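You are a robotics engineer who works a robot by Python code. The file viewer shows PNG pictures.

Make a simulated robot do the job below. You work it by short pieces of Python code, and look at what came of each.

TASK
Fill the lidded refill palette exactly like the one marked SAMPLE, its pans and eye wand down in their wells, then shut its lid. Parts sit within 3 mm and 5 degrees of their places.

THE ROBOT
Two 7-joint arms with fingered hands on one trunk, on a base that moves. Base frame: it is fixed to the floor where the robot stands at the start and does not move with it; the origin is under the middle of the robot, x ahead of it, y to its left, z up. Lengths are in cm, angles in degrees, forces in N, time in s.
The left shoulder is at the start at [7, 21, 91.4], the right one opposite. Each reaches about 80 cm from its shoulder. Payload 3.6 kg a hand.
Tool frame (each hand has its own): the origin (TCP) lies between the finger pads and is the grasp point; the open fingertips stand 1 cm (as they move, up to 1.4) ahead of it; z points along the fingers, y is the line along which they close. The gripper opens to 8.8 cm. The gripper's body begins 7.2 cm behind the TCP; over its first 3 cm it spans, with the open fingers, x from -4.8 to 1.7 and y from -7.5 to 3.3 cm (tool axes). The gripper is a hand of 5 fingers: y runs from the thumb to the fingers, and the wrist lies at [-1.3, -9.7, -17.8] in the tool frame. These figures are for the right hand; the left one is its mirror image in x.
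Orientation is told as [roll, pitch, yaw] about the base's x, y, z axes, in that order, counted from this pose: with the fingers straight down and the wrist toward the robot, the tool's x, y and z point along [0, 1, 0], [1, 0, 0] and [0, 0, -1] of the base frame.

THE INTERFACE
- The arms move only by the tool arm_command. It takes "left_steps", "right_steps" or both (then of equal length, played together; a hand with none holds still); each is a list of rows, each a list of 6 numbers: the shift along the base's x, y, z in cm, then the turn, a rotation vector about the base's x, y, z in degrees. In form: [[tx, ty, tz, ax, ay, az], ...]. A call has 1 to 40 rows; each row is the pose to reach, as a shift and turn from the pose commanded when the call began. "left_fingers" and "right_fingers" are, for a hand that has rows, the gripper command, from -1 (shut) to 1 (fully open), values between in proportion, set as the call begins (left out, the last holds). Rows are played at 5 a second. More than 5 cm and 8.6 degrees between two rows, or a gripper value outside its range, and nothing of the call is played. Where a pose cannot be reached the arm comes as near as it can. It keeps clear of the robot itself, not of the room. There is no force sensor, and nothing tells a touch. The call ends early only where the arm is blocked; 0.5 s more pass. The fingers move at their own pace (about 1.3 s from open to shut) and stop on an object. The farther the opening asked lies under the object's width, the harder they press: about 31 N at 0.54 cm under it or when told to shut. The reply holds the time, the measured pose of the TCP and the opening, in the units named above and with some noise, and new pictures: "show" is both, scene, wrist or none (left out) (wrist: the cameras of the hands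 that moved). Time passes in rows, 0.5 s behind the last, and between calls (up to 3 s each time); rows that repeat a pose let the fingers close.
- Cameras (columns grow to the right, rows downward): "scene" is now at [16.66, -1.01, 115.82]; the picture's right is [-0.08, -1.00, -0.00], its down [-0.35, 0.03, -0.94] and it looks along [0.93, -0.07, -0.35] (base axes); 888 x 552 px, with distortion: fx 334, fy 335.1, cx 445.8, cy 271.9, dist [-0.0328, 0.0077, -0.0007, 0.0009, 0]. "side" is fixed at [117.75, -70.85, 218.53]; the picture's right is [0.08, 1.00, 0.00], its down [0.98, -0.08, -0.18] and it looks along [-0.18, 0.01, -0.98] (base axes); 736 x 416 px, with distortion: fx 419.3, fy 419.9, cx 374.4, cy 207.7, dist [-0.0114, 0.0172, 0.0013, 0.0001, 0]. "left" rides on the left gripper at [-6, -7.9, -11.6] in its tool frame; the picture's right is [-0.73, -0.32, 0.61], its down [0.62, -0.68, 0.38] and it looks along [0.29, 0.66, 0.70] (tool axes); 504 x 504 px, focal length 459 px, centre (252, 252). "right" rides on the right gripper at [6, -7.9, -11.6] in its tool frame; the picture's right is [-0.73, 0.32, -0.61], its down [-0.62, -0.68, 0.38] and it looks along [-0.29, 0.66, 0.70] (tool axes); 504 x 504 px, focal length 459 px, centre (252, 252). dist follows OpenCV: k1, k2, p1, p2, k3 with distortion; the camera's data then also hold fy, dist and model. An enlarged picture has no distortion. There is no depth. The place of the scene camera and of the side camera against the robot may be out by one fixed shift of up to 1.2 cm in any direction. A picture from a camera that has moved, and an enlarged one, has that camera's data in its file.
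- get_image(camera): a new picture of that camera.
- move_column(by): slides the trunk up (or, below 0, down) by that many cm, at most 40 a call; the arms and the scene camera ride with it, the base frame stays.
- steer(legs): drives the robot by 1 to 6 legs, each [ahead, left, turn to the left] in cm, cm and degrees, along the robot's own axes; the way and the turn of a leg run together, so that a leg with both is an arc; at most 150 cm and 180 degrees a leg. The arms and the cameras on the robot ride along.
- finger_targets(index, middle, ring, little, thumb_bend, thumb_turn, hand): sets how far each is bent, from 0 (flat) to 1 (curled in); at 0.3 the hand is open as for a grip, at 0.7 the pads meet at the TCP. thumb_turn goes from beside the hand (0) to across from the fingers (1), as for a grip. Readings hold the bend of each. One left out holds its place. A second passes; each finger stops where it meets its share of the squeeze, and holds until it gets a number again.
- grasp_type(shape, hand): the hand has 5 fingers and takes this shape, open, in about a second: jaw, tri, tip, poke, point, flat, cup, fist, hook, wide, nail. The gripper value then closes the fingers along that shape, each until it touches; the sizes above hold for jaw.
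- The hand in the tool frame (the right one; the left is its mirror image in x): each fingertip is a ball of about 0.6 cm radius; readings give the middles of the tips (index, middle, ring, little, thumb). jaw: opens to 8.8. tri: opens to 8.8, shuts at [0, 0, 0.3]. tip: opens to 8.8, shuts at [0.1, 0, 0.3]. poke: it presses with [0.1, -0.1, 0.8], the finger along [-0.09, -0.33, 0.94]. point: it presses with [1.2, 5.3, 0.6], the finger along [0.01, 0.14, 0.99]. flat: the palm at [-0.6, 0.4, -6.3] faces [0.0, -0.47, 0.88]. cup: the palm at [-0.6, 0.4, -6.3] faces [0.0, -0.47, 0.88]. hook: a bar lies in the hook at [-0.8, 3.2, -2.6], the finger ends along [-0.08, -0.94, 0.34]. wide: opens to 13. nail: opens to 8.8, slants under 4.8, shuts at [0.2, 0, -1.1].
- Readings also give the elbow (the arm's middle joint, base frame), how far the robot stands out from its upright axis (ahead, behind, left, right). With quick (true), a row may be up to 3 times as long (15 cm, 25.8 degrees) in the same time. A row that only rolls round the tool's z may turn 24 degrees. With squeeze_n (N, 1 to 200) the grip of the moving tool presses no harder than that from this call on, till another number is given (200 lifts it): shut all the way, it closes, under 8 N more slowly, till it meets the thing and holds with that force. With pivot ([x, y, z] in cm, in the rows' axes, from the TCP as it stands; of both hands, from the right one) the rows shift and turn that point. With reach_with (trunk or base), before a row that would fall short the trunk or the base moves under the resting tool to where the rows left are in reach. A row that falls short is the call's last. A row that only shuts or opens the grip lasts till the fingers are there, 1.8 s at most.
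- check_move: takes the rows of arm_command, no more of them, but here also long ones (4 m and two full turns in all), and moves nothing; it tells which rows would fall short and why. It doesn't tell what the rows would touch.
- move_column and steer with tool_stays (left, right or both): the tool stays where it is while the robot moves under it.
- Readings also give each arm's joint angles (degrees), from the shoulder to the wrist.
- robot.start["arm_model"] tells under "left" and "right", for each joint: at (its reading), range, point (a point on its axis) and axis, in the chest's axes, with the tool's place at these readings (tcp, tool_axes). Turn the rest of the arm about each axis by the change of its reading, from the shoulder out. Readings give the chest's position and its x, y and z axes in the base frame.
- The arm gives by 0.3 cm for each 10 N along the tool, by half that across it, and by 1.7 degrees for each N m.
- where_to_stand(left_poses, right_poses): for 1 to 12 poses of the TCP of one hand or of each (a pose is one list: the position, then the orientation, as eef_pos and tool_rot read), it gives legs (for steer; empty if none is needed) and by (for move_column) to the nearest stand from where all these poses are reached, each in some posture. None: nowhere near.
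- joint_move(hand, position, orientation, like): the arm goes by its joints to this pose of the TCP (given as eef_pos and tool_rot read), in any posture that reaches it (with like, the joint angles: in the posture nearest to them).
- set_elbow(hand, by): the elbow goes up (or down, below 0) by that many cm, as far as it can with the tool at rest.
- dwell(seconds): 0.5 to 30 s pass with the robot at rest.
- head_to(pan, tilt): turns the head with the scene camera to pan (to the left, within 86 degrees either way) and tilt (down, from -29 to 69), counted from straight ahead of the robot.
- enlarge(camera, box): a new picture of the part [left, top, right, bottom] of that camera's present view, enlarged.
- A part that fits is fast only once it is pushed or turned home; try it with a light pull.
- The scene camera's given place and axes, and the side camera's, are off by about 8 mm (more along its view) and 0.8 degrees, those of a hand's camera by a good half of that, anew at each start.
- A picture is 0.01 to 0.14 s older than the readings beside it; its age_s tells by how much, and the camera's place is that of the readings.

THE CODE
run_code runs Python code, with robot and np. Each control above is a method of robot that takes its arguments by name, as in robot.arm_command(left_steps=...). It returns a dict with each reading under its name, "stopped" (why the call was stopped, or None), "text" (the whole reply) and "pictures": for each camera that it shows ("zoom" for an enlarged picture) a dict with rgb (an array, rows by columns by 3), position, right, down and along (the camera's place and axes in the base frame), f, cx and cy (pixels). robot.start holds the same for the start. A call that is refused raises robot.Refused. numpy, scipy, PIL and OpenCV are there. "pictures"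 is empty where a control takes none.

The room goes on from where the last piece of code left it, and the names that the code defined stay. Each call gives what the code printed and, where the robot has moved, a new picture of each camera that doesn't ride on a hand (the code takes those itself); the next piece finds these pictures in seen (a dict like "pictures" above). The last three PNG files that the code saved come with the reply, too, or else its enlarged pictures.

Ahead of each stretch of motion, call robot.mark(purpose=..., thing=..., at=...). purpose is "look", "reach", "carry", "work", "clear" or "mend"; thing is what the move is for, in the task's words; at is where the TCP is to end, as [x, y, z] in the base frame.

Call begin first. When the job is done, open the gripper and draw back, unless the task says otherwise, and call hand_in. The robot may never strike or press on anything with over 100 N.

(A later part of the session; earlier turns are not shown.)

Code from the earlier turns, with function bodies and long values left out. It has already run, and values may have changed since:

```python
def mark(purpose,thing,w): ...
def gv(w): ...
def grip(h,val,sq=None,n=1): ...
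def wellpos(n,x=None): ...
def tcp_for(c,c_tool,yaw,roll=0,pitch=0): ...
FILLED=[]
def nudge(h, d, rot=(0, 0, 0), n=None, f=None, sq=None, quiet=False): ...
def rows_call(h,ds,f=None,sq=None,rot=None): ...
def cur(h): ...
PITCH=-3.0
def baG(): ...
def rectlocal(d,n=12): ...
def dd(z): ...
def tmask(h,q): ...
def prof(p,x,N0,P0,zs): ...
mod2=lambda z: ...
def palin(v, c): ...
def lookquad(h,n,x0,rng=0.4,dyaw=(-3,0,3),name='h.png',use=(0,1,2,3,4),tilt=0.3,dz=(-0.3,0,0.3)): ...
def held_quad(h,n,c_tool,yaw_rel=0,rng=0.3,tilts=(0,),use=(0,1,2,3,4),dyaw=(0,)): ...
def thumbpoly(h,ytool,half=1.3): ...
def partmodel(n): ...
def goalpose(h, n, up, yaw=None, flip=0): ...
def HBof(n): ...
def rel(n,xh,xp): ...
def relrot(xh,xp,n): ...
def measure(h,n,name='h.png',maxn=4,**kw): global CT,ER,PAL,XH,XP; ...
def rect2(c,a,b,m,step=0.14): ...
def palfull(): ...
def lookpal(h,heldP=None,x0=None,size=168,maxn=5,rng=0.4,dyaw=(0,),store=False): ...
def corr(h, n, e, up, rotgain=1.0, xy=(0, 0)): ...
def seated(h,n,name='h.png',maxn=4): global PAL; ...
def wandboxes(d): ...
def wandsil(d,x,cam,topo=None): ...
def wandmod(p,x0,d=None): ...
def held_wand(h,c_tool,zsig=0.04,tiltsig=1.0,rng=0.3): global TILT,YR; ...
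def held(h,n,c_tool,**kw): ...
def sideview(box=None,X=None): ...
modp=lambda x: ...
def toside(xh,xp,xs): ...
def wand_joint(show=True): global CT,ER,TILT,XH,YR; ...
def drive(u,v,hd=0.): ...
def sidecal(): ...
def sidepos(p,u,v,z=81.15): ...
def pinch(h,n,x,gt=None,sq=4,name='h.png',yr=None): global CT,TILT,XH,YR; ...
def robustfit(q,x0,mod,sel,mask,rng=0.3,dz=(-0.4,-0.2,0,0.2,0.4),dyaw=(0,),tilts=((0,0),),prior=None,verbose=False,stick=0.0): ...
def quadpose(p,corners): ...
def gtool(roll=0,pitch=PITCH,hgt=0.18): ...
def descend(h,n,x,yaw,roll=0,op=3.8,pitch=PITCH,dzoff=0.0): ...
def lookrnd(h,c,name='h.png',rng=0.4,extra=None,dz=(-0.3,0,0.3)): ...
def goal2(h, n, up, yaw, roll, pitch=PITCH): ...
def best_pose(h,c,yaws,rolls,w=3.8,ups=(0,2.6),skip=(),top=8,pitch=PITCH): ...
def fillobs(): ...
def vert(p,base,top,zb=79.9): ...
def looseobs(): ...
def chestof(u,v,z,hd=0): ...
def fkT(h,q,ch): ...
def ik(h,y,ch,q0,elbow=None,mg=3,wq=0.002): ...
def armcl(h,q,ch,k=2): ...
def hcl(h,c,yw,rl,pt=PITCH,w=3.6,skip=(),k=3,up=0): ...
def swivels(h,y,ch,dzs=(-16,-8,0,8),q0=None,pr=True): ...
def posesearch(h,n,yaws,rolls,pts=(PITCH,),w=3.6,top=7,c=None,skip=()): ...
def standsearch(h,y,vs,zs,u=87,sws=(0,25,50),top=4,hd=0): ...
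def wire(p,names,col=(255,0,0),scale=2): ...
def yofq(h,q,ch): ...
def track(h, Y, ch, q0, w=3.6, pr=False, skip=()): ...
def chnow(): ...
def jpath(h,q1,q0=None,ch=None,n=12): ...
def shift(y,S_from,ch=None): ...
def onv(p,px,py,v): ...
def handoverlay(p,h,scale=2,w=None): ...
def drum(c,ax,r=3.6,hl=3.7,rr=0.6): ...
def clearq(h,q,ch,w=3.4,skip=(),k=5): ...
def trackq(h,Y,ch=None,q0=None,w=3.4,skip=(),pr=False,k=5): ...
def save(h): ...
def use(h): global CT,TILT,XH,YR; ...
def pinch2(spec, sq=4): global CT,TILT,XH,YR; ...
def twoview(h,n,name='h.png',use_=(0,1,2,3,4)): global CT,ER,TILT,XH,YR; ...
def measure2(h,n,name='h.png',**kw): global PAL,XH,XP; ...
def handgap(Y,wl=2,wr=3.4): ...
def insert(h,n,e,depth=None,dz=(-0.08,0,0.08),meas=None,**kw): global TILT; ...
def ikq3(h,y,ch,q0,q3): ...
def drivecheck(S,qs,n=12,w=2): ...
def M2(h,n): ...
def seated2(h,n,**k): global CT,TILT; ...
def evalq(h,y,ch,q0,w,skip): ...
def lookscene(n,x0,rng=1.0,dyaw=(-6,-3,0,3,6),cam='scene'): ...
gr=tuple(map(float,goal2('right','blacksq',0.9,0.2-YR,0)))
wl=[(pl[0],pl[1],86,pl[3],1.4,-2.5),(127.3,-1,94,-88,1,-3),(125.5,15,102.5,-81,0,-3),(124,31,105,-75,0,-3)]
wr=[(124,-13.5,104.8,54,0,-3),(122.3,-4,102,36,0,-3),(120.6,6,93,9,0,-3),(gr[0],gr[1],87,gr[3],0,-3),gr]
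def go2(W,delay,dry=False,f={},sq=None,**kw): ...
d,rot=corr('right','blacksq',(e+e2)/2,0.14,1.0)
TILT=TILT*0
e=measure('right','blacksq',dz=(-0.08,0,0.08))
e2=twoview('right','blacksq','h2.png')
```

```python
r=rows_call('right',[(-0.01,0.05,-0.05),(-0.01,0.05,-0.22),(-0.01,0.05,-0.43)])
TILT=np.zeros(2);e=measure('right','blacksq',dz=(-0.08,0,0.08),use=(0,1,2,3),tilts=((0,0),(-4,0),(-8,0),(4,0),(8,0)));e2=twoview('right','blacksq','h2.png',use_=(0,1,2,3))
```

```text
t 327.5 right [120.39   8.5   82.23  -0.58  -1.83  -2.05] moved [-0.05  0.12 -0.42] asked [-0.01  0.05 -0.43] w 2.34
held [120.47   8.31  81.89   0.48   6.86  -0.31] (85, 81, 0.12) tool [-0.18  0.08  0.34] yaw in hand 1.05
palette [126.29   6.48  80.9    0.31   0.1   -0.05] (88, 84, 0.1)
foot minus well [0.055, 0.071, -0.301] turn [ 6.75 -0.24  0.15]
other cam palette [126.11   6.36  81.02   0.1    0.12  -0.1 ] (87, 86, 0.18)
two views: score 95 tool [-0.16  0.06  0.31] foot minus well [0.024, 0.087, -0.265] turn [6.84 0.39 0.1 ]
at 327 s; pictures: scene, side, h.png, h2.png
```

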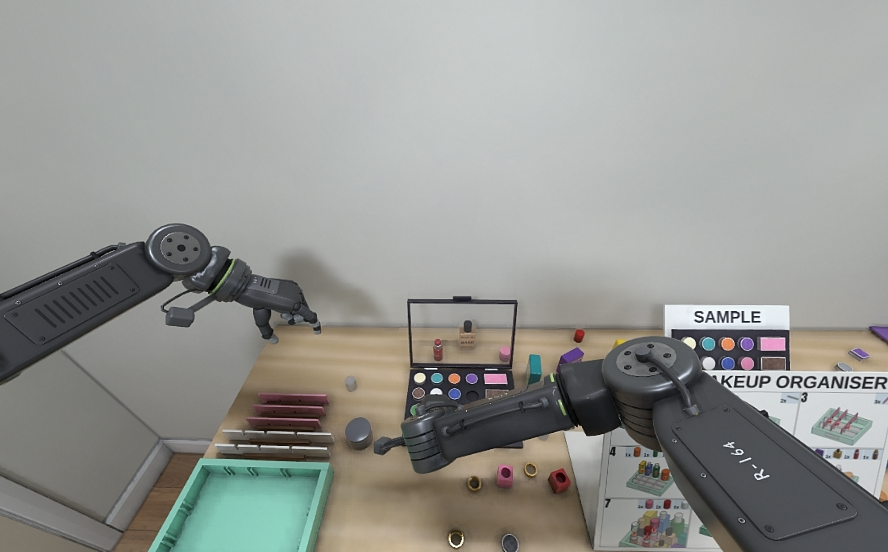

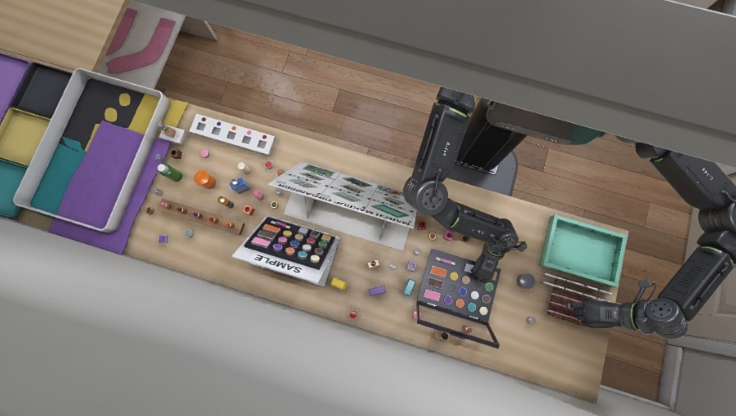

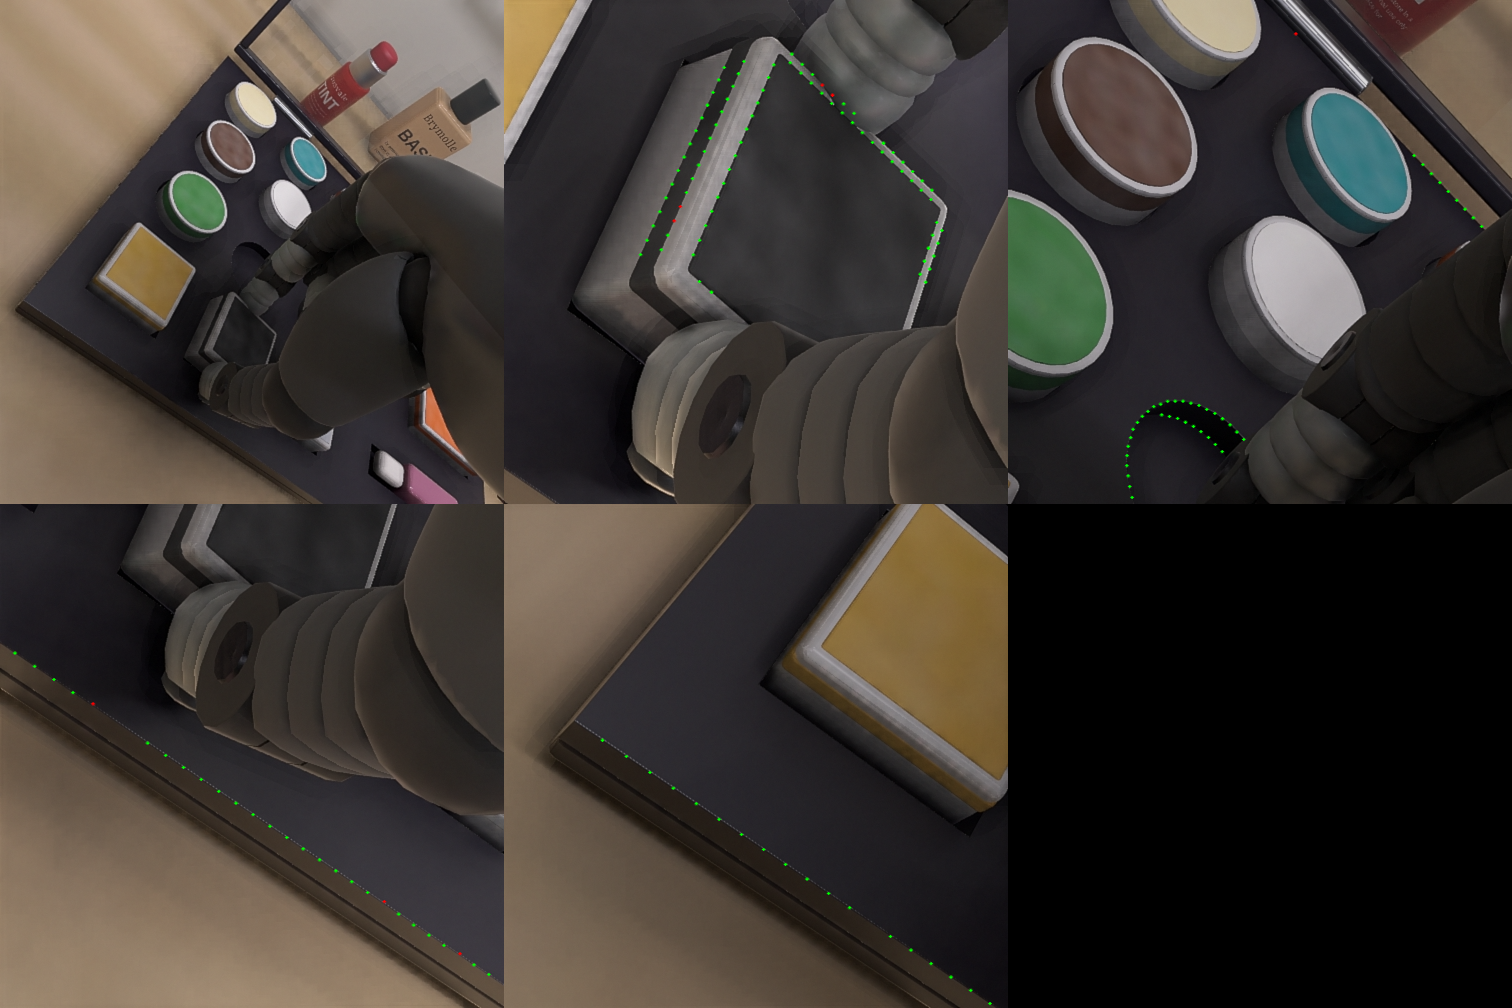

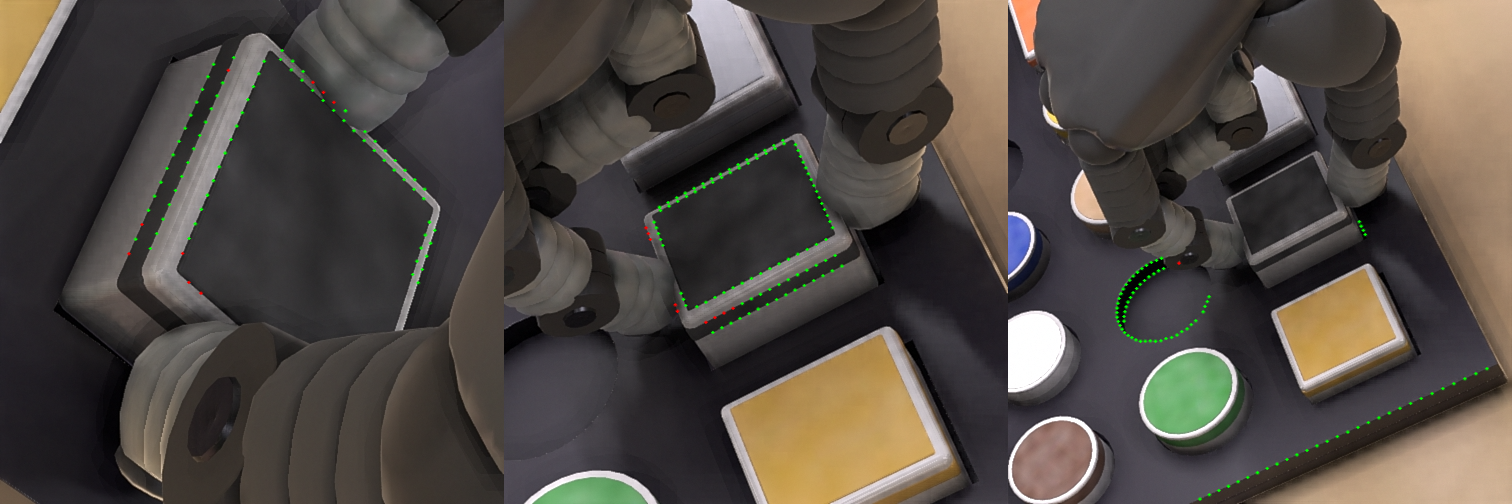

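```python
mark('mend','black square pan',(120.38,8.38,82.22))
r=rows_call('right',[(-0.01,-0.08,0.04),(-0.015,-0.13,0.04),(-0.015,-0.13,0.0)])
TILT=np.zeros(2);e=measure('right','blacksq',dz=(-0.08,0,0.08),use=(0,1,2,3),tilts=((0,0),(3,0),(6,0),(9,0)));e2=twoview('right','blacksq','h2.png',use_=(0,1,2,3))
```

```text
t 328.3 right [120.45   8.35  82.18  -0.53  -1.79  -2.01] moved [ 0.06 -0.15 -0.05] asked [-0.01 -0.13  0.  ] w 2.34
held [121.1    7.9   81.05   2.07   7.27  -5.32] (71, 67, 0.16) tool [-0.41  0.62  1.17] yaw in hand 2.6
palette [126.39   6.36  80.9    0.29   0.1   -0.03] (90, 81, 0.11)
foot minus well [0.686, -0.222, -1.135] turn [ 7.3  -5.04  1.44]
other cam palette [126.13   6.28  80.95   0.03  -0.02  -0.07] (95, 92, 0.17)
two views: score 63 tool [-0.44  0.67  1.25] foot minus well [0.754, -0.249, -1.212] turn [ 7.64 -5.72  1.73]
at 328 s; pictures: scene, side, h.png, h2.png
```

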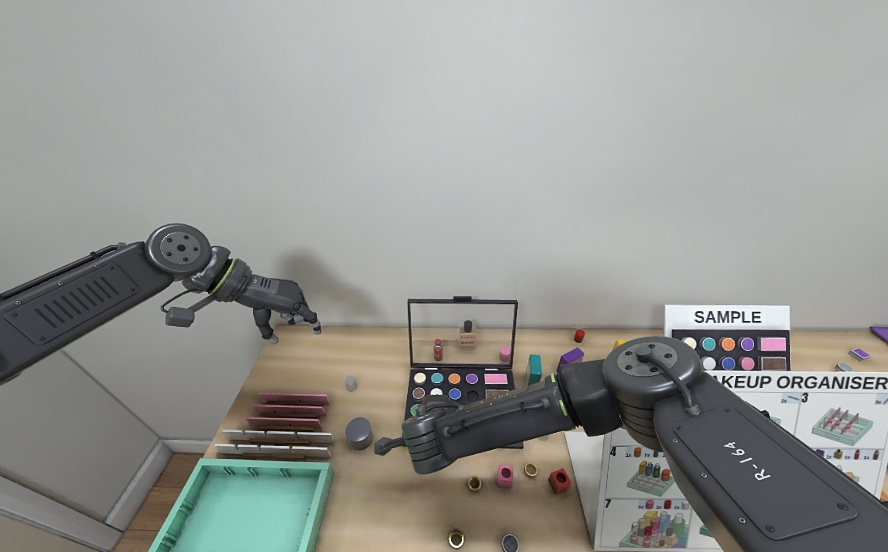

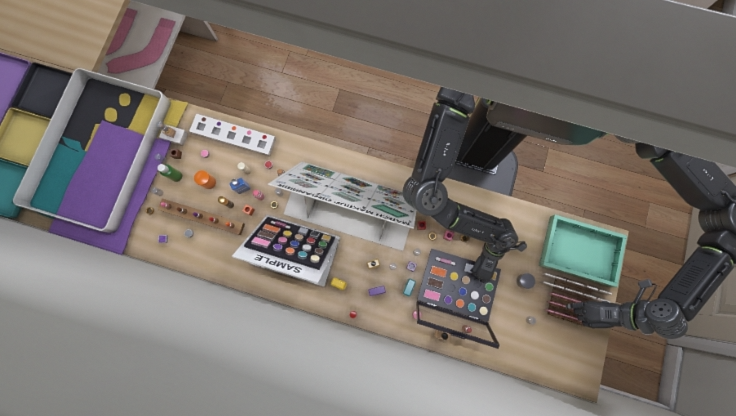

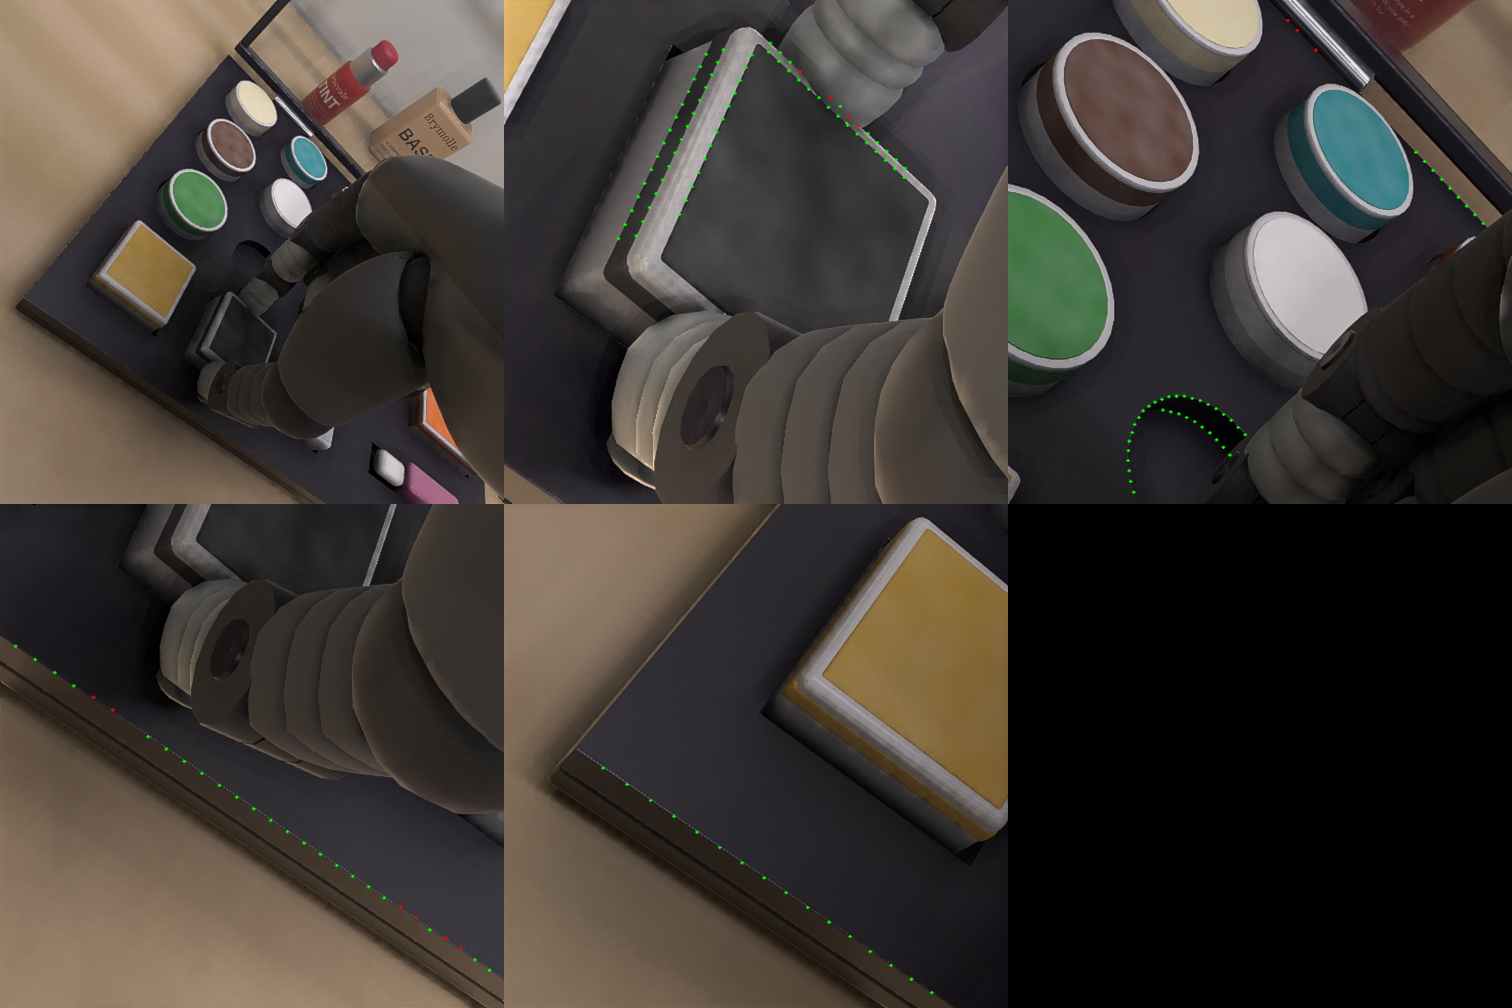

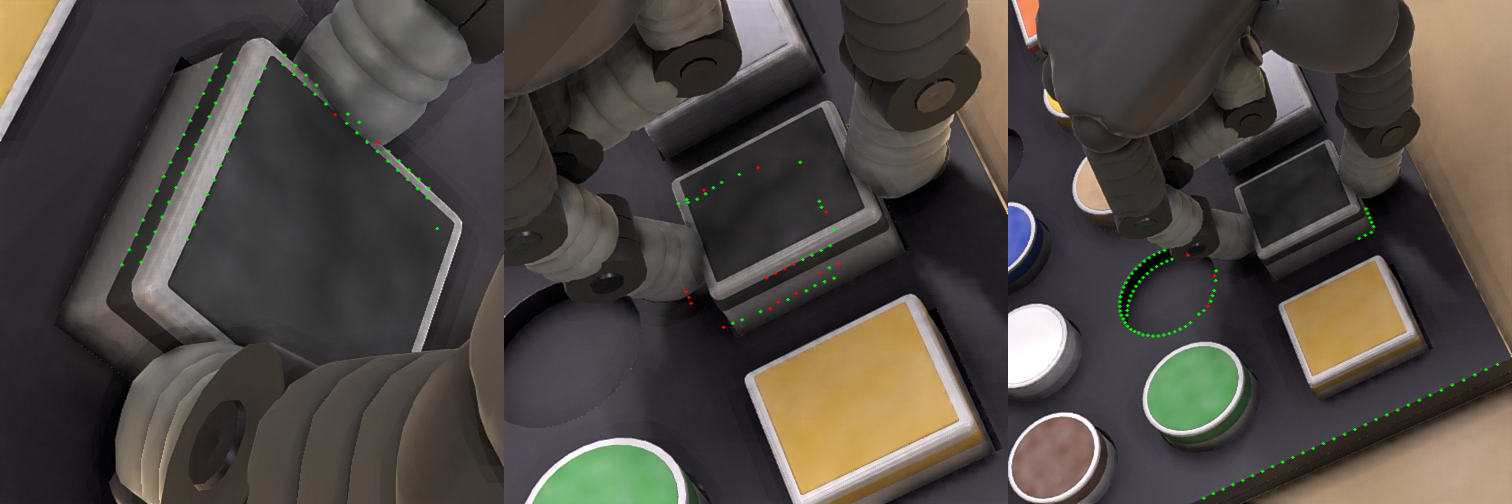

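```python
PALO=np.array([126.11,6.36,81.02,0.1]);YR=0.7
for ct,tl in(((-0.1,0.03,0.33),3.5),((-0.12,0.03,0.33),5.5)):
    CT=np.array(ct);TILT=np.array([tl,0.]);YR=0.7
    XH,t,q2,s2_=held('right','blacksq',CT,dz=(0,),rng=0.12,use=(0,1,2,3));CT=t[0].copy()
    e2=measure2('right','blacksq','h2.png',use_=(0,1,2,3))
```

```text
held [120.53   8.23  81.83  -0.5    3.85  -0.37] (89, 82, 0.16) tool [-0.11  0.07  0.36] yaw in hand 0.03
palette [126.39   6.36  80.9    0.29   0.1   -0.04] (89, 80, 0.11)
other cam palette [126.09   6.37  81.05   0.09   0.12  -0.1 ] (84, 83, 0.2)
two views: score 94 tool [-0.09  0.06  0.32] foot minus well [-0.023, 0.054, -0.327] turn [ 3.92  0.44 -1.05]
held [120.53   8.23  81.83  -0.5    3.85  -0.37] (88, 83, 0.17) tool [-0.11  0.07  0.36] yaw in hand 0.03
palette [126.39   6.36  80.9    0.29   0.1   -0.03] (90, 81, 0.09)
other cam palette [126.1    6.36  81.05   0.08   0.12  -0.1 ] (85, 85, 0.18)
two views: score 95 tool [-0.09  0.05  0.31] foot minus well [-0.025, 0.059, -0.321] turn [ 3.97  0.5  -1.12]
at 328 s; pictures: h2.png
```

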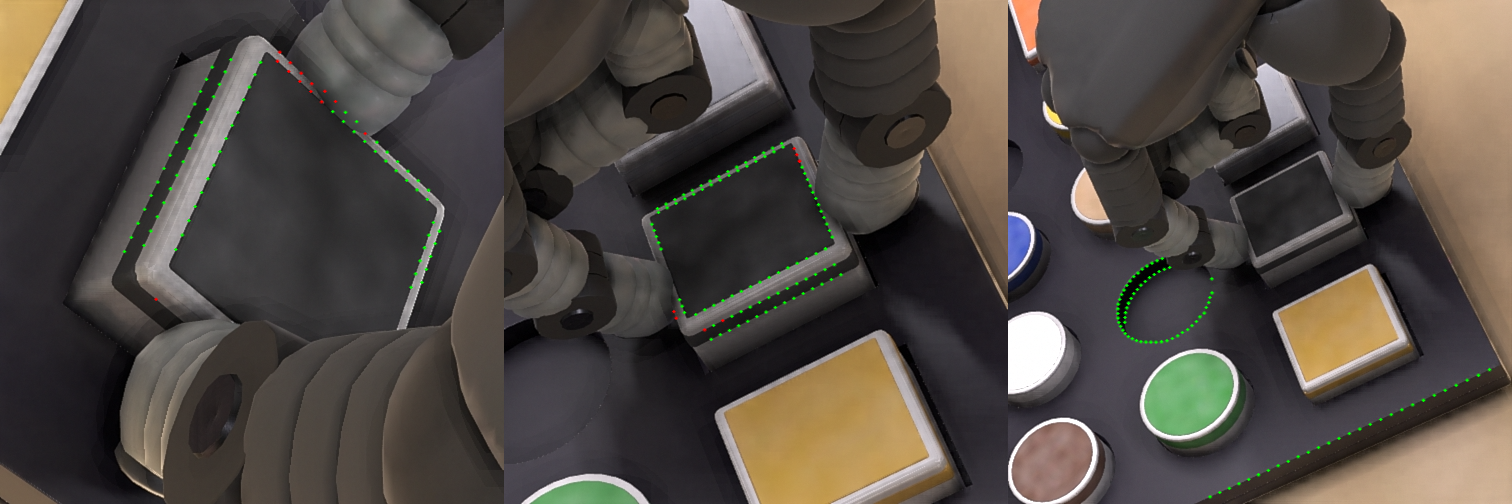

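```python
mark('clear','black square pan',(120.45,8.35,82.18))
r=grip('right',gv(3.3))
seated('right','blacksq')
YR=0;e2=seated2('right','blacksq',name='h2.png')
```

```text
t 329.4 w 3.26 tips [0.01, 2.09, 0.36] [0.16, -2.34, 0.21] [120.47   8.29  82.18  -0.57  -1.81  -2.01]
palette [126.4    6.37  80.9    0.31   0.1   -0.04] (90, 83, 0.11)
blacksq top minus well [0.05, -0.009, 0.78] turn [ 0.05 -0.01 -1.01] (124, 116, 0.18)
palette [126.4    6.37  80.91   0.31   0.09  -0.04] (90, 83, 0.11)
other cam palette [126.11   6.35  81.03   0.1    0.14  -0.12] (78, 78, 0.11)
two views: score 116 tool [0.02 0.08 0.47] foot minus well [0.025, 0.007, -0.491] turn [ 0.15  0.45 -1.07]
at 329 s; pictures: scene, side, h.png, h2.png
```

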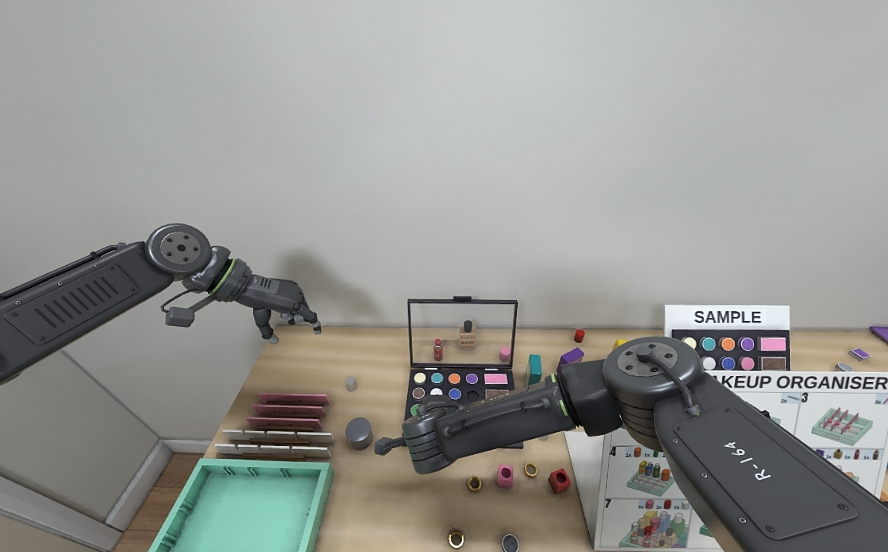

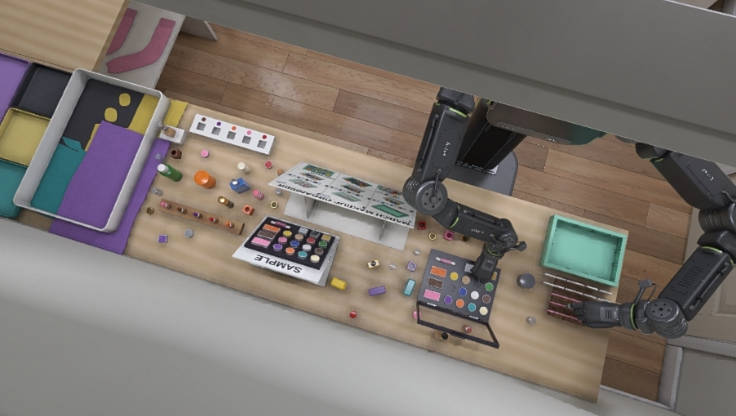

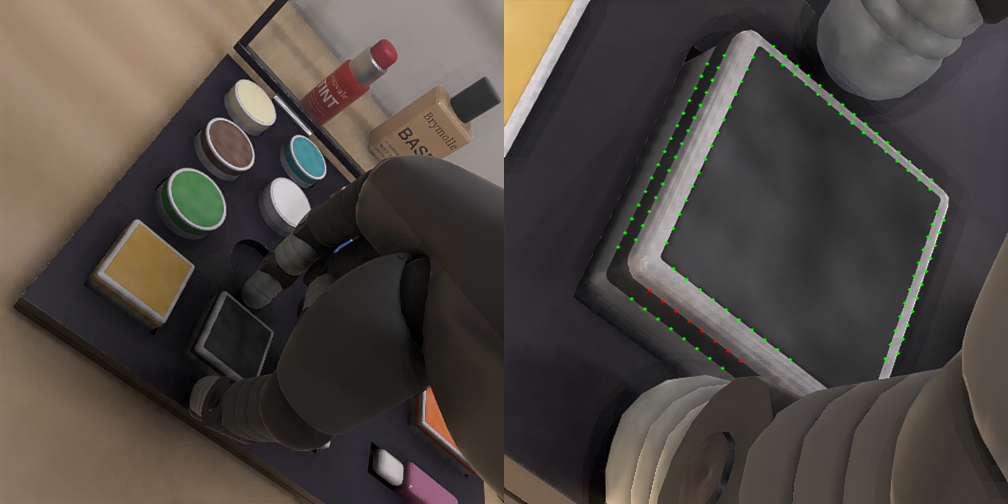

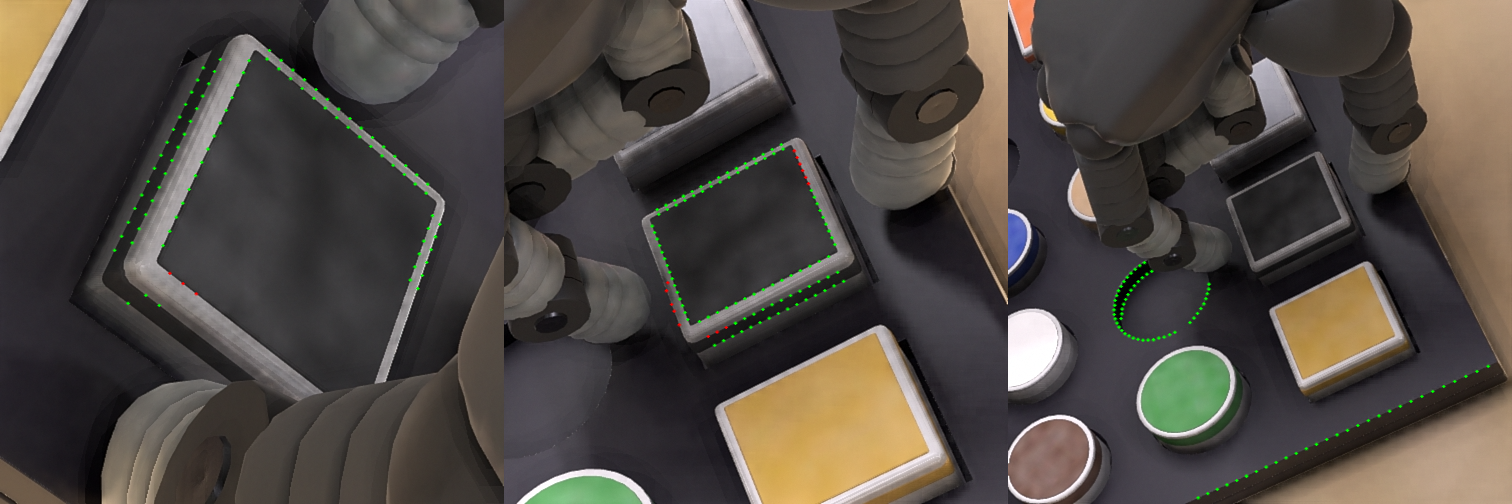

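```python
FILLED.append('blacksq');PAL=np.array([126.17,6.36,81.05,0.22,0,0]);fillobs()
cp=np.array([109.1,-92.35,81.2]);cr=np.array([106.5,-70.0,81.2])
for h in('left','right'):
    for n,c in(('pink',cp),('red',cr)):
        posesearch(h,n,range(-100,101,10),(-10,0,10),w=3.8,top=5,c=c)
for h,yws in(('left',range(-60,-29,5)),('right',range(30,61,5))):
    for n in('pink','red'):
        print(h,n,[(yw,hcl(h,wellpos(n)+[0,0,0.9],yw,0,w=3.2)[0]) for yw in yws])
```

```text
left pink
   (4.52, -90, 10, -3.0, [(4.52, 'holder', 'thumb'), (4.65, 'orangejar', 'curled'), (5.25, 'plinth', 'index')])
   (3.55, -70, 10, -3.0, [(3.55, 'holder', 'thumb'), (4.43, 'orangejar', 'curled'), (5.2, 'plinth', 'index')])
   (2.79, -50, 0, -3.0, [(2.79, 'orangejar', 'curled'), (3.03, 'holder', 'thumb'), (5.82, 'browncube', 'index')])
   (2.78, -100, -10, -3.0, [(2.78, 'orangejar', 'palm'), (4.1, 'greenbottle', 'palm'), (4.62, 'holder', 'tips')])
   (2.45, 40, -10, -3.0, [(2.45, 'holder', 'thumb'), (2.63, 'bin', 'cam'), (4.08, 'stick', 'cam')])
left red
   (2.22, -60, 10, -3.0, [(2.22, 'browntube', 'tips'), (2.54, 'holder', 'thumb'), (3.25, 'creamtube', 'index')])
   (1.66, -40, 10, -3.0, [(1.66, 'holder', 'thumb'), (1.93, 'browntube', 'curled'), (3.14, 'creamtube', 'index')])
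   (1.4, 100, -10, -3.0, [(1.4, 'browntube', 'index'), (1.68, 'holder', 'curled'), (3.48, 'creamtube', 'thumb')])
   (1.31, -80, 10, -3.0, [(1.31, 'browntube', 'thumb'), (2.54, 'holder', 'index'), (2.97, 'card', 'flange')])
   (1.13, -50, -10, -3.0, [(1.13, 'browntube', 'curled'), (1.64, 'card', 'flange'), (2.27, 'holder', 'tips')])
right pink
   (3.89, -80, -10, -3.0, [(3.89, 'bluecap', 'cam'), (4.31, 'holder', 'curled'), (4.37, 'orangejar', 'thumb')])
   (3.7, -60, -10, -3.0, [(3.7, 'holder', 'tips'), (4.22, 'creamtube', 'cam'), (4.41, 'bluecap', 'cam')])
   (3.3, -100, -10, -3.0, [(3.3, 'orangejar', 'cam'), (3.81, 'holder', 'curled'), (5.2, 'goldtube', 'cam')])
   (2.98, 60, -10, -3.0, [(2.98, 'bin', 'wrist'), (3.13, 'holder', 'thumb'), (3.81, 'orangejar', 'curled')])
   (2.9, -40, -10, -3.0, [(2.9, 'holder', 'thumb'), (4.18, 'orangejar', 'palm'), (4.43, 'creamtube', 'cam')])
right red
   (1.81, -40, 0, -3.0, [(1.81, 'holder', 'tips'), (2.85, 'browntube', 'thumb'), (2.89, 'card', 'cam')])
   (1.73, -60, 10, -3.0, [(1.73, 'holder', 'curled'), (1.86, 'card', 'cam'), (2.22, 'browntube', 'tips')])
   (1.04, 60, 10, -3.0, [(1.04, 'browntube', 'index'), (1.1, 'holder', 'tips'), (2.64, 'creamtube', 'palm')])
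   (0.97, -20, -10, -3.0, [(0.97, 'holder', 'tips'), (2.89, 'browntube', 'thumb'), (3.12, 'creamtube', 'curled')])
   (0.75, 100, -10, -3.0, [(0.75, 'browntube', 'curled'), (2.49, 'holder', 'thumb'), (3.48, 'creamtube', 'thumb')])
left pink [(-60, (0.29, 'in_blue', 'tips')), (-55, (0.44, 'in_brownrect', 'tips')), (-50, (0.56, 'in_brownrect', 'tips')), (-45, (0.7, 'in_brownrect', 'tips')), (-40, (0.66, 'in_yellow', 'tips')), (-35, (0.48, 'in_yellow', 'tips')), (-30, (0.3, 'in_yellow', 'tips'))]
left red [(-60, (0.29, 'in_green', 'tips')), (-55, (0.46, 'in_green', 'tips')), (-50, (0.58, 'in_blacksq', 'tips')), (-45, (0.4, 'in_blacksq', 'tips')), (-40, (0.24, 'in_blacksq', 'tips')), (-35, (0.1, 'in_blacksq', 'tips')), (-30, (-0.0, 'in_blacksq', 'tips'))]
right pink [(30, (0.29, 'in_yellow', 'tips')), (35, (0.46, 'in_yellow', 'tips')), (40, (0.64, 'in_yellow', 'tips')), (45, (0.59, 'in_brownrect', 'tips')), (50, (0.43, 'in_brownrect', 'tips')), (55, (0.3, 'in_brownrect', 'tips')), (60, (0.2, 'in_brownrect', 'tips'))]
right red [(30, (-0.01, 'in_blacksq', 'tips')), (35, (0.09, 'in_blacksq', 'tips')), (40, (0.22, 'in_blacksq', 'tips')), (45, (0.38, 'in_blacksq', 'tips')), (50, (0.56, 'in_blacksq', 'tips')), (55, (0.48, 'in_tan', 'tips')), (60, (0.3, 'in_tan', 'tips'))]
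at 329 s; pictures: none, as the robot has not moved
```

```python
def armcl(h,q,ch,w,skip,k=3): return [c for c in clearq(h,q,ch,w,skip,k=12) if not(c[1] in('table','palette') and c[2] in('index','thumb','tips'))][:k]
out=[]
for yw,rl in((-60,10),(-60,15),(-55,20),(-50,15),(-65,20)):
    y=tcp_for(cr,gtool(rl),yw,rl,PITCH)
    for su,sv,cz in((73,-85,125.6),(73,-93,125.6),(73,-101,125.6),(69,-93,125.6),(69,-101,125.6),(73,-108,125.6),(77,-101,125.6)):
        ch=chestof(su,sv,cz);res=[]
        for q3 in(-85,-110):
            q,er=ikq3('left',y,ch,np.array([60,40,-100,110,40,-40,10.]),q3)
            res.append((q.round(0).astype(int).tolist(),round(er,1),armcl('left',q,ch,3.8,('pan_red',),2)))
        print(yw,rl,su,sv,res)
```

```text
0.0), [(2.22, 'browntube', 'tips'), (2.54, 'holder', 'thumb')]), ([53, 74, -110, 121, 3, -16, 38], np.float64(0.0), [(2.22, 'browntube', 'tips'), (2.54, 'holder', 'thumb')])]
-60 10 73 -101 [([31, 83, -85, 113, 83, -6, -45], np.float64(0.0), [(2.22, 'browntube', 'tips'), (2.54, 'holder', 'thumb')]), ([54, 83, -110, 113, 77, -3, -38], np.float64(0.0), [(2.22, 'browntube', 'tips'), (2.54, 'holder', 'thumb')])]
-60 10 69 -93 [([37, 71, -85, 115, 37, -18, 3], np.float64(0.0), [(2.22, 'browntube', 'tips'), (2.54, 'holder', 'thumb')]), ([58, 70, -110, 115, 19, -14, 27], np.float64(0.0), [(2.22, 'browntube', 'tips'), (2.54, 'holder', 'thumb')])]
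-60 10 69 -101 [([37, 79, -85, 108, 94, -10, -55], np.float64(0.0), [(2.22, 'browntube', 'tips'), (2.54, 'holder', 'thumb')]), ([59, 78, -110, 108, 102, -6, -59], np.float64(0.0), [(2.22, 'browntube', 'tips'), (2.54, 'holder', 'thumb')])]
-60 10 73 -108 [([31, 87, -85, 103, -22, 14, 59], np.float64(0.0), [(2.22, 'browntube', 'tips'), (2.54, 'holder', 'thumb')]), ([55, 87, -110, 103, -16, 13, 54], np.float64(0.0), [(2.22, 'browntube', 'tips'), (2.54, 'holder', 'thumb')])]
-60 10 77 -101 [([25, 87, -85, 118, -1, -2, 36], np.float64(0.0), [(2.22, 'browntube', 'tips'), (2.54, 'holder', 'thumb')]), ([49, 87, -110, 118, -41, -2, 76], np.float64(0.0), [(2.22, 'browntube', 'tips'), (2.54, 'holder', 'thumb')])]
-60 15 73 -85 [([29, 62, -85, 125, 1, -36, 30], np.float64(0.0), [(2.24, 'browntube', 'tips'), (2.39, 'holder', 'thumb')]), ([51, 61, -110, 125, -8, -37, 48], np.float64(0.0), [(2.24, 'browntube', 'tips'), (2.39, 'holder', 'thumb')])]
-60 15 73 -93 [([29, 75, -85, 122, 2, -21, 31], np.float64(0.0), [(2.24, 'browntube', 'tips'), (2.39, 'holder', 'thumb')]), ([51, 74, -110, 122, -11, -21, 48], np.float64(0.0), [(2.24, 'browntube', 'tips'), (2.39, 'holder', 'thumb')])]
-60 15 73 -101 [([29, 84, -85, 115, 3, -5, 30], np.float64(0.0), [(2.24, 'browntube', 'tips'), (2.39, 'holder', 'thumb')]), ([52, 83, -110, 115, -26, -5, 61], np.float64(0.0), [(2.24, 'browntube', 'tips'), (2.39, 'holder', 'thumb')])]
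-60 15 69 -93 [([35, 71, -85, 117, 17, -20, 18], np.float64(0.0), [(2.24, 'browntube', 'tips'), (2.39, 'holder', 'thumb')]), ([56, 70, -110, 117, 0, -19, 41], np.float64(0.0), [(2.24, 'browntube', 'tips'), (2.39, 'holder', 'thumb')])]
-60 15 69 -101 [([35, 79, -85, 110, 56, -7, -20], np.float64(0.0), [(2.24, 'browntube', 'tips'), (2.39, 'holder', 'thumb')]), ([57, 79, -110, 110, 19, -4, 19], np.float64(0.0), [(2.24, 'browntube', 'tips'), (2.39, 'holder', 'thumb')])]
-60 15 73 -108 [([29, 88, -85, 106, 0, 9, 33], np.float64(0.0), [(2.24, 'browntube', 'tips'), (2.39, 'holder', 'thumb')]), ([53, 88, -110, 106, 7, 9, 27], np.float64(0.0), [(2.24, 'browntube', 'tips'), (2.39, 'holder', 'thumb')])]
-60 15 77 -101 [([23, 87, -85, 120, -46, -8, 76], np.float64(0.0), [(2.24, 'browntube', 'tips'), (2.39, 'holder', 'thumb')]), ([47, 87, -110, 120, -51, -9, 82], np.float64(0.0), [(2.24, 'browntube', 'tips'), (2.39, 'holder', 'thumb')])]
-55 20 73 -85 [([26, 60, -85, 127, -10, -45, 38], np.float64(0.0), [(2.0, 'holder', 'thumb'), (2.48, 'browntube', 'tips')]), ([48, 59, -110, 127, -16, -48, 54], np.float64(0.0), [(2.0, 'holder', 'thumb'), (2.48, 'browntube', 'tips')])]
-55 20 73 -93 [([26, 73, -85, 125, -15, -30, 45], np.float64(0.0), [(2.0, 'holder', 'thumb'), (2.48, 'browntube', 'tips')]), ([48, 73, -110, 125, -22, -32, 57], np.float64(0.0), [(2.0, 'holder', 'thumb'), (2.48, 'browntube', 'tips')])]
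-55 20 73 -101 [([26, 83, -85, 119, -30, -15, 62], np.float64(0.0), [(2.0, 'holder', 'thumb'), (2.48, 'browntube', 'tips')]), ([49, 83, -110, 119, -37, -17, 71], np.float64(0.0), [(2.0, 'holder', 'thumb'), (2.48, 'browntube', 'tips')])]
-55 20 69 -93 [([32, 70, -85, 120, -4, -28, 37], np.float64(0.0), [(2.0, 'holder', 'thumb'), (2.48, 'browntube', 'tips')]), ([53, 69, -110, 120, -14, -29, 54], np.float64(0.0), [(2.0, 'holder', 'thumb'), (2.48, 'browntube', 'tips')])]
-55 20 69 -101 [([32, 79, -85, 114, -10, -13, 44], np.float64(0.0), [(2.0, 'holder', 'thumb'), (2.48, 'browntube', 'tips')]), ([54, 79, -110, 114, -25, -14, 62], np.float64(0.0), [(2.0, 'holder', 'thumb'), (2.48, 'browntube', 'tips')])]
-55 20 73 -108 [([26, 88, -85, 110, 87, 8, -54], np.float64(0.0), [(2.0, 'holder', 'thumb'), (2.48, 'browntube', 'tips')]), ([50, 88, -110, 110, -92, -9, 126], np.float64(0.0), [(2.0, 'holder', 'thumb'), (2.48, 'browntube', 'tips')])]
-55 20 77 -101 [([19, 86, -85, 122, -47, -20, 75], np.float64(0.0), [(2.0, 'holder', 'thumb'), (2.48, 'browntube', 'tips')]), ([43, 86, -110, 122, -49, -21, 79], np.float64(0.0), [(2.0, 'holder', 'thumb'), (2.48, 'browntube', 'tips')])]
-50 15 73 -85 [([28, 60, -85, 127, -6, -45, 43], np.float64(0.0), [(1.95, 'holder', 'thumb'), (2.46, 'browntube', 'curled')]), ([49, 59, -110, 127, -12, -47, 58], np.float64(0.0), [(1.95, 'holder', 'thumb'), (2.46, 'browntube', 'curled')])]
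-50 15 73 -93 [([27, 74, -85, 125, -9, -30, 47], np.float64(0.0), [(1.95, 'holder', 'thumb'), (2.46, 'browntube', 'curled')]), ([50, 73, -110, 125, -17, -32, 60], np.float64(0.0), [(1.95, 'holder', 'thumb'), (2.46, 'browntube', 'curled')])]
-50 15 73 -101 [([27, 83, -85, 118, -19, -15, 58], np.float64(0.0), [(1.95, 'holder', 'thumb'), (2.46, 'browntube', 'curled')]), ([51, 83, -110, 118, -27, -16, 69], np.float64(0.0), [(1.95, 'holder', 'thumb'), (2.46, 'browntube', 'curled')])]
-50 15 69 -93 [([33, 70, -85, 120, 2, -28, 39], np.float64(0.0), [(1.95, 'holder', 'thumb'), (2.46, 'browntube', 'curled')]), ([55, 69, -110, 120, -8, -29, 56], np.float64(0.0), [(1.95, 'holder', 'thumb'), (2.46, 'browntube', 'curled')])]
-50 15 69 -101 [([33, 79, -85, 113, 3, -13, 38], np.float64(0.0), [(1.95, 'holder', 'thumb'), (2.46, 'browntube', 'curled')]), ([55, 79, -110, 113, -13, -13, 58], np.float64(0.0), [(1.95, 'holder', 'thumb'), (2.46, 'browntube', 'curled')])]
-50 15 73 -108 [([27, 88, -85, 110, 91, 5, -51], np.float64(0.0), [(1.95, 'holder', 'thumb'), (2.46, 'browntube', 'curled')]), ([51, 88, -110, 110, 92, 6, -51], np.float64(0.0), [(1.95, 'holder', 'thumb'), (2.46, 'browntube', 'curled')])]
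-50 15 77 -101 [([21, 87, -85, 122, -38, -18, 75], np.float64(0.0), [(1.95, 'holder', 'thumb'), (2.46, 'browntube', 'curled')]), ([45, 86, -110, 122, -41, -19, 78], np.float64(0.0), [(1.95, 'holder', 'thumb'), (2.46, 'browntube', 'curled')])]
-65 20 73 -85 [([28, 63, -85, 125, -3, -35, 27], np.float64(0.0), [(2.05, 'browntube', 'tips'), (2.42, 'holder', 'thumb')]), ([50, 61, -110, 125, -13, -37, 45], np.float64(0.0), [(2.05, 'browntube', 'tips'), (2.42, 'holder', 'thumb')])]
-65 20 73 -93 [([28, 75, -85, 123, -6, -20, 31], np.float64(0.0), [(2.05, 'browntube', 'tips'), (2.42, 'holder', 'thumb')]), ([50, 74, -110, 123, -19, -21, 48], np.float64(0.0), [(2.05, 'browntube', 'tips'), (2.42, 'holder', 'thumb')])]
-65 20 73 -101 [([28, 84, -85, 115, -32, -5, 58], np.float64(0.0), [(2.05, 'browntube', 'tips'), (2.42, 'holder', 'thumb')]), ([51, 83, -110, 115, -52, -7, 79], np.float64(0.0), [(2.05, 'browntube', 'tips'), (2.42, 'holder', 'thumb')])]
-65 20 69 -93 [([33, 72, -85, 117, 10, -18, 19], np.float64(0.0), [(2.05, 'browntube', 'tips'), (2.42, 'holder', 'thumb')]), ([55, 71, -110, 117, -9, -18, 42], np.float64(0.0), [(2.05, 'browntube', 'tips'), (2.42, 'holder', 'thumb')])]
-65 20 69 -101 [([33, 80, -85, 110, 42, -4, -14], np.float64(0.0), [(2.05, 'browntube', 'tips'), (2.42, 'holder', 'thumb')]), ([56, 79, -110, 110, -26, -3, 57], np.float64(0.0), [(2.05, 'browntube', 'tips'), (2.42, 'holder', 'thumb')])]
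-65 20 73 -108 [([27, 88, -85, 106, 16, 10, 10], np.float64(0.0), [(2.05, 'browntube', 'tips'), (2.42, 'holder', 'thumb')]), ([52, 88, -110, 106, 22, 10, 5], np.float64(0.0), [(2.05, 'browntube', 'tips'), (2.42, 'holder', 'thumb')])]
-65 20 77 -101 [([21, 87, -85, 120, -63, -9, 85], np.float64(0.0), [(2.05, 'browntube', 'tips'), (2.42, 'holder', 'thumb')]), ([45, 87, -110, 120, -65, -11, 89], np.float64(0.0), [(2.05, 'browntube', 'tips'), (2.42, 'holder', 'thumb')])]
at 329 s; pictures: none, as the robot has not moved
```

```python
ch=chestof(72,-85,125.6)
for yw,rl in((42,0),(50,0),(60,0),(42,-10),(50,-10),(60,-10),(30,0)):
    q,er=ikq3('right',tcp_for(cp,gtool(rl),yw,rl,PITCH),ch,np.array([60,30,-110,110,10,-50,60.]),-112)
    print('pick pink',yw,rl,q.round(0).astype(int).tolist(),round(float(er),1),armcl('right',q,ch,3.8,('pan_pink',)))
for su,sv in((72,4),(72,10),(72,16),(72,22),(68,10),(76,16),(76,22)):
    ch=chestof(su,sv,125.6);s=f'{su} {sv}'
    for rl in(0,-10):
        q,er=ikq3('right',tcp_for(wellpos('pink')+[0,0,0.9],gtool(rl),42,rl,PITCH),ch,np.array([70,30,-110,90,40,-40,60.]),-112)
        s+=f' R{rl} {q.round(0).astype(int).tolist()} {er:.1f} {[(c[0],c[2]) for c in clearq("right",q,ch,3.2,k=60) if c[1]=="card"]}'
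    q,er=ikq3('left',tcp_for(wellpos('red')+[0,0,0.9],gtool(10),-51,10,PITCH),ch,np.array([65,23,-100,85,39,-34,35.]),-100)
    print(s,'L',q.round(0).astype(int).tolist(),round(float(er),1))
print(hcl('left',wellpos('red')+[0,0,0.9],-51,10,w=3.2,k=6));print(hcl('right',wellpos('pink')+[0,0,0.9],42,-10,w=3.2,k=8),hcl('right',wellpos('pink')+[0,0,0.9],42,0,w=3.2,k=8))
```

```text
pick pink 42 0 [59, 45, -112, 118, 5, -43, 71] 0.0 [(2.75, 'holder', 'thumb'), (3.21, 'bin', 'wrist'), (3.47, 'table', 'curled')]
pick pink 50 0 [60, 46, -112, 116, 10, -36, 60] 0.0 [(2.68, 'bin', 'wrist'), (3.03, 'holder', 'thumb'), (3.47, 'table', 'curled')]
pick pink 60 0 [62, 47, -112, 114, 21, -28, 43] 0.0 [(2.33, 'bin', 'wrist'), (3.44, 'holder', 'thumb'), (3.47, 'orangejar', 'curled')]
pick pink 42 -10 [57, 42, -112, 120, -1, -56, 69] 0.0 [(2.5, 'holder', 'thumb'), (3.61, 'table', 'curled'), (4.01, 'orangejar', 'curled')]
pick pink 50 -10 [58, 44, -112, 119, 0, -48, 61] 0.0 [(2.75, 'holder', 'thumb'), (3.61, 'table', 'curled'), (3.9, 'orangejar', 'curled')]
pick pink 60 -10 [59, 46, -112, 118, 5, -39, 50] 0.0 [(3.05, 'bin', 'wrist'), (3.13, 'holder', 'thumb'), (3.61, 'table', 'curled')]
pick pink 30 0 [57, 43, -112, 120, 1, -55, 83] 0.0 [(2.4, 'holder', 'thumb'), (3.47, 'table', 'curled'), (3.96, 'orangejar', 'index')]
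72 4 R0 [71, 24, -112, 77, 47, -22, 42] 0.0 [(-2.4, 'fore')] R-10 [71, 23, -112, 81, 29, -33, 55] 0.0 [(-0.83, 'fore')] L [62, 31, -100, 90, 30, -34, 35] 0.0
72 10 R0 [72, 33, -112, 80, 54, -19, 32] 0.0 [(-1.4, 'fore')] R-10 [71, 32, -112, 85, 29, -28, 51] 0.0 [(0.34, 'fore')] L [62, 22, -100, 85, 29, -38, 39] 0.0
72 16 R0 [72, 40, -112, 80, 70, -15, 13] 0.0 [(-0.05, 'fore')] R-10 [71, 40, -112, 86, 33, -23, 44] 0.0 [(1.7, 'fore')] L [61, 11, -100, 78, 29, -40, 40] 0.0
72 22 R0 [71, 46, -112, 78, 98, -14, -18] 0.0 [(1.58, 'fore')] R-10 [71, 47, -112, 85, 42, -17, 31] 0.0 [(3.28, 'fore')] L [61, 0, -100, 67, 31, -40, 40] 0.0
68 10 R0 [72, 27, -112, 67, 80, -16, 8] 0.0 [(0.08, 'fore')] R-10 [72, 27, -112, 73, 42, -23, 39] 0.0 [(1.83, 'fore')] L [64, 18, -100, 74, 38, -32, 30] 0.0
76 16 R0 [70, 45, -112, 91, 48, -17, 33] 0.0 [(-1.26, 'fore')] R-10 [70, 44, -112, 96, 22, -28, 52] 0.0 [(0.43, 'fore')] L [59, 14, -100, 87, 22, -46, 46] 0.0
76 22 R0 [70, 52, -112, 88, 71, -13, 6] 0.0 [(0.46, 'fore')] R-10 [70, 52, -112, 94, 27, -20, 43] 0.0 [(2.2, 'fore')] L [59, 3, -100, 77, 24, -47, 46] 0.0
[(0.55, 'in_blacksq', 'tips'), (0.65, 'in_green', 'tips'), (0.69, 'in_tan', 'tips'), (0.75, 'in_goldsq', 'tips'), (1.21, 'in_white', 'tips'), (1.48, 'in_blue', 'tips')]
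[(0.66, 'in_yellow', 'tips'), (0.73, 'in_brownrect', 'tips'), (0.86, 'in_purple', 'tips'), (0.94, 'in_orangerect', 'tips'), (1.02, 'in_blue', 'tips'), (1.44, 'in_orange', 'tips'), (3.82, 'in_pinkrect', 'tips'), (3.82, 'in_tan', 'tips')] [(0.7, 'in_brownrect', 'tips'), (0.72, 'in_yellow', 'tips'), (0.83, 'in_purple', 'tips'), (0.91, 'in_orangerect', 'tips'), (1.07, 'in_blue', 'tips'), (1.46, 'in_orange', 'tips'), (3.27, 'in_pinkrect', 'curled'), (3.88, 'in_tan', 'tips')]
at 329 s; pictures: none, as the robot has not moved
```

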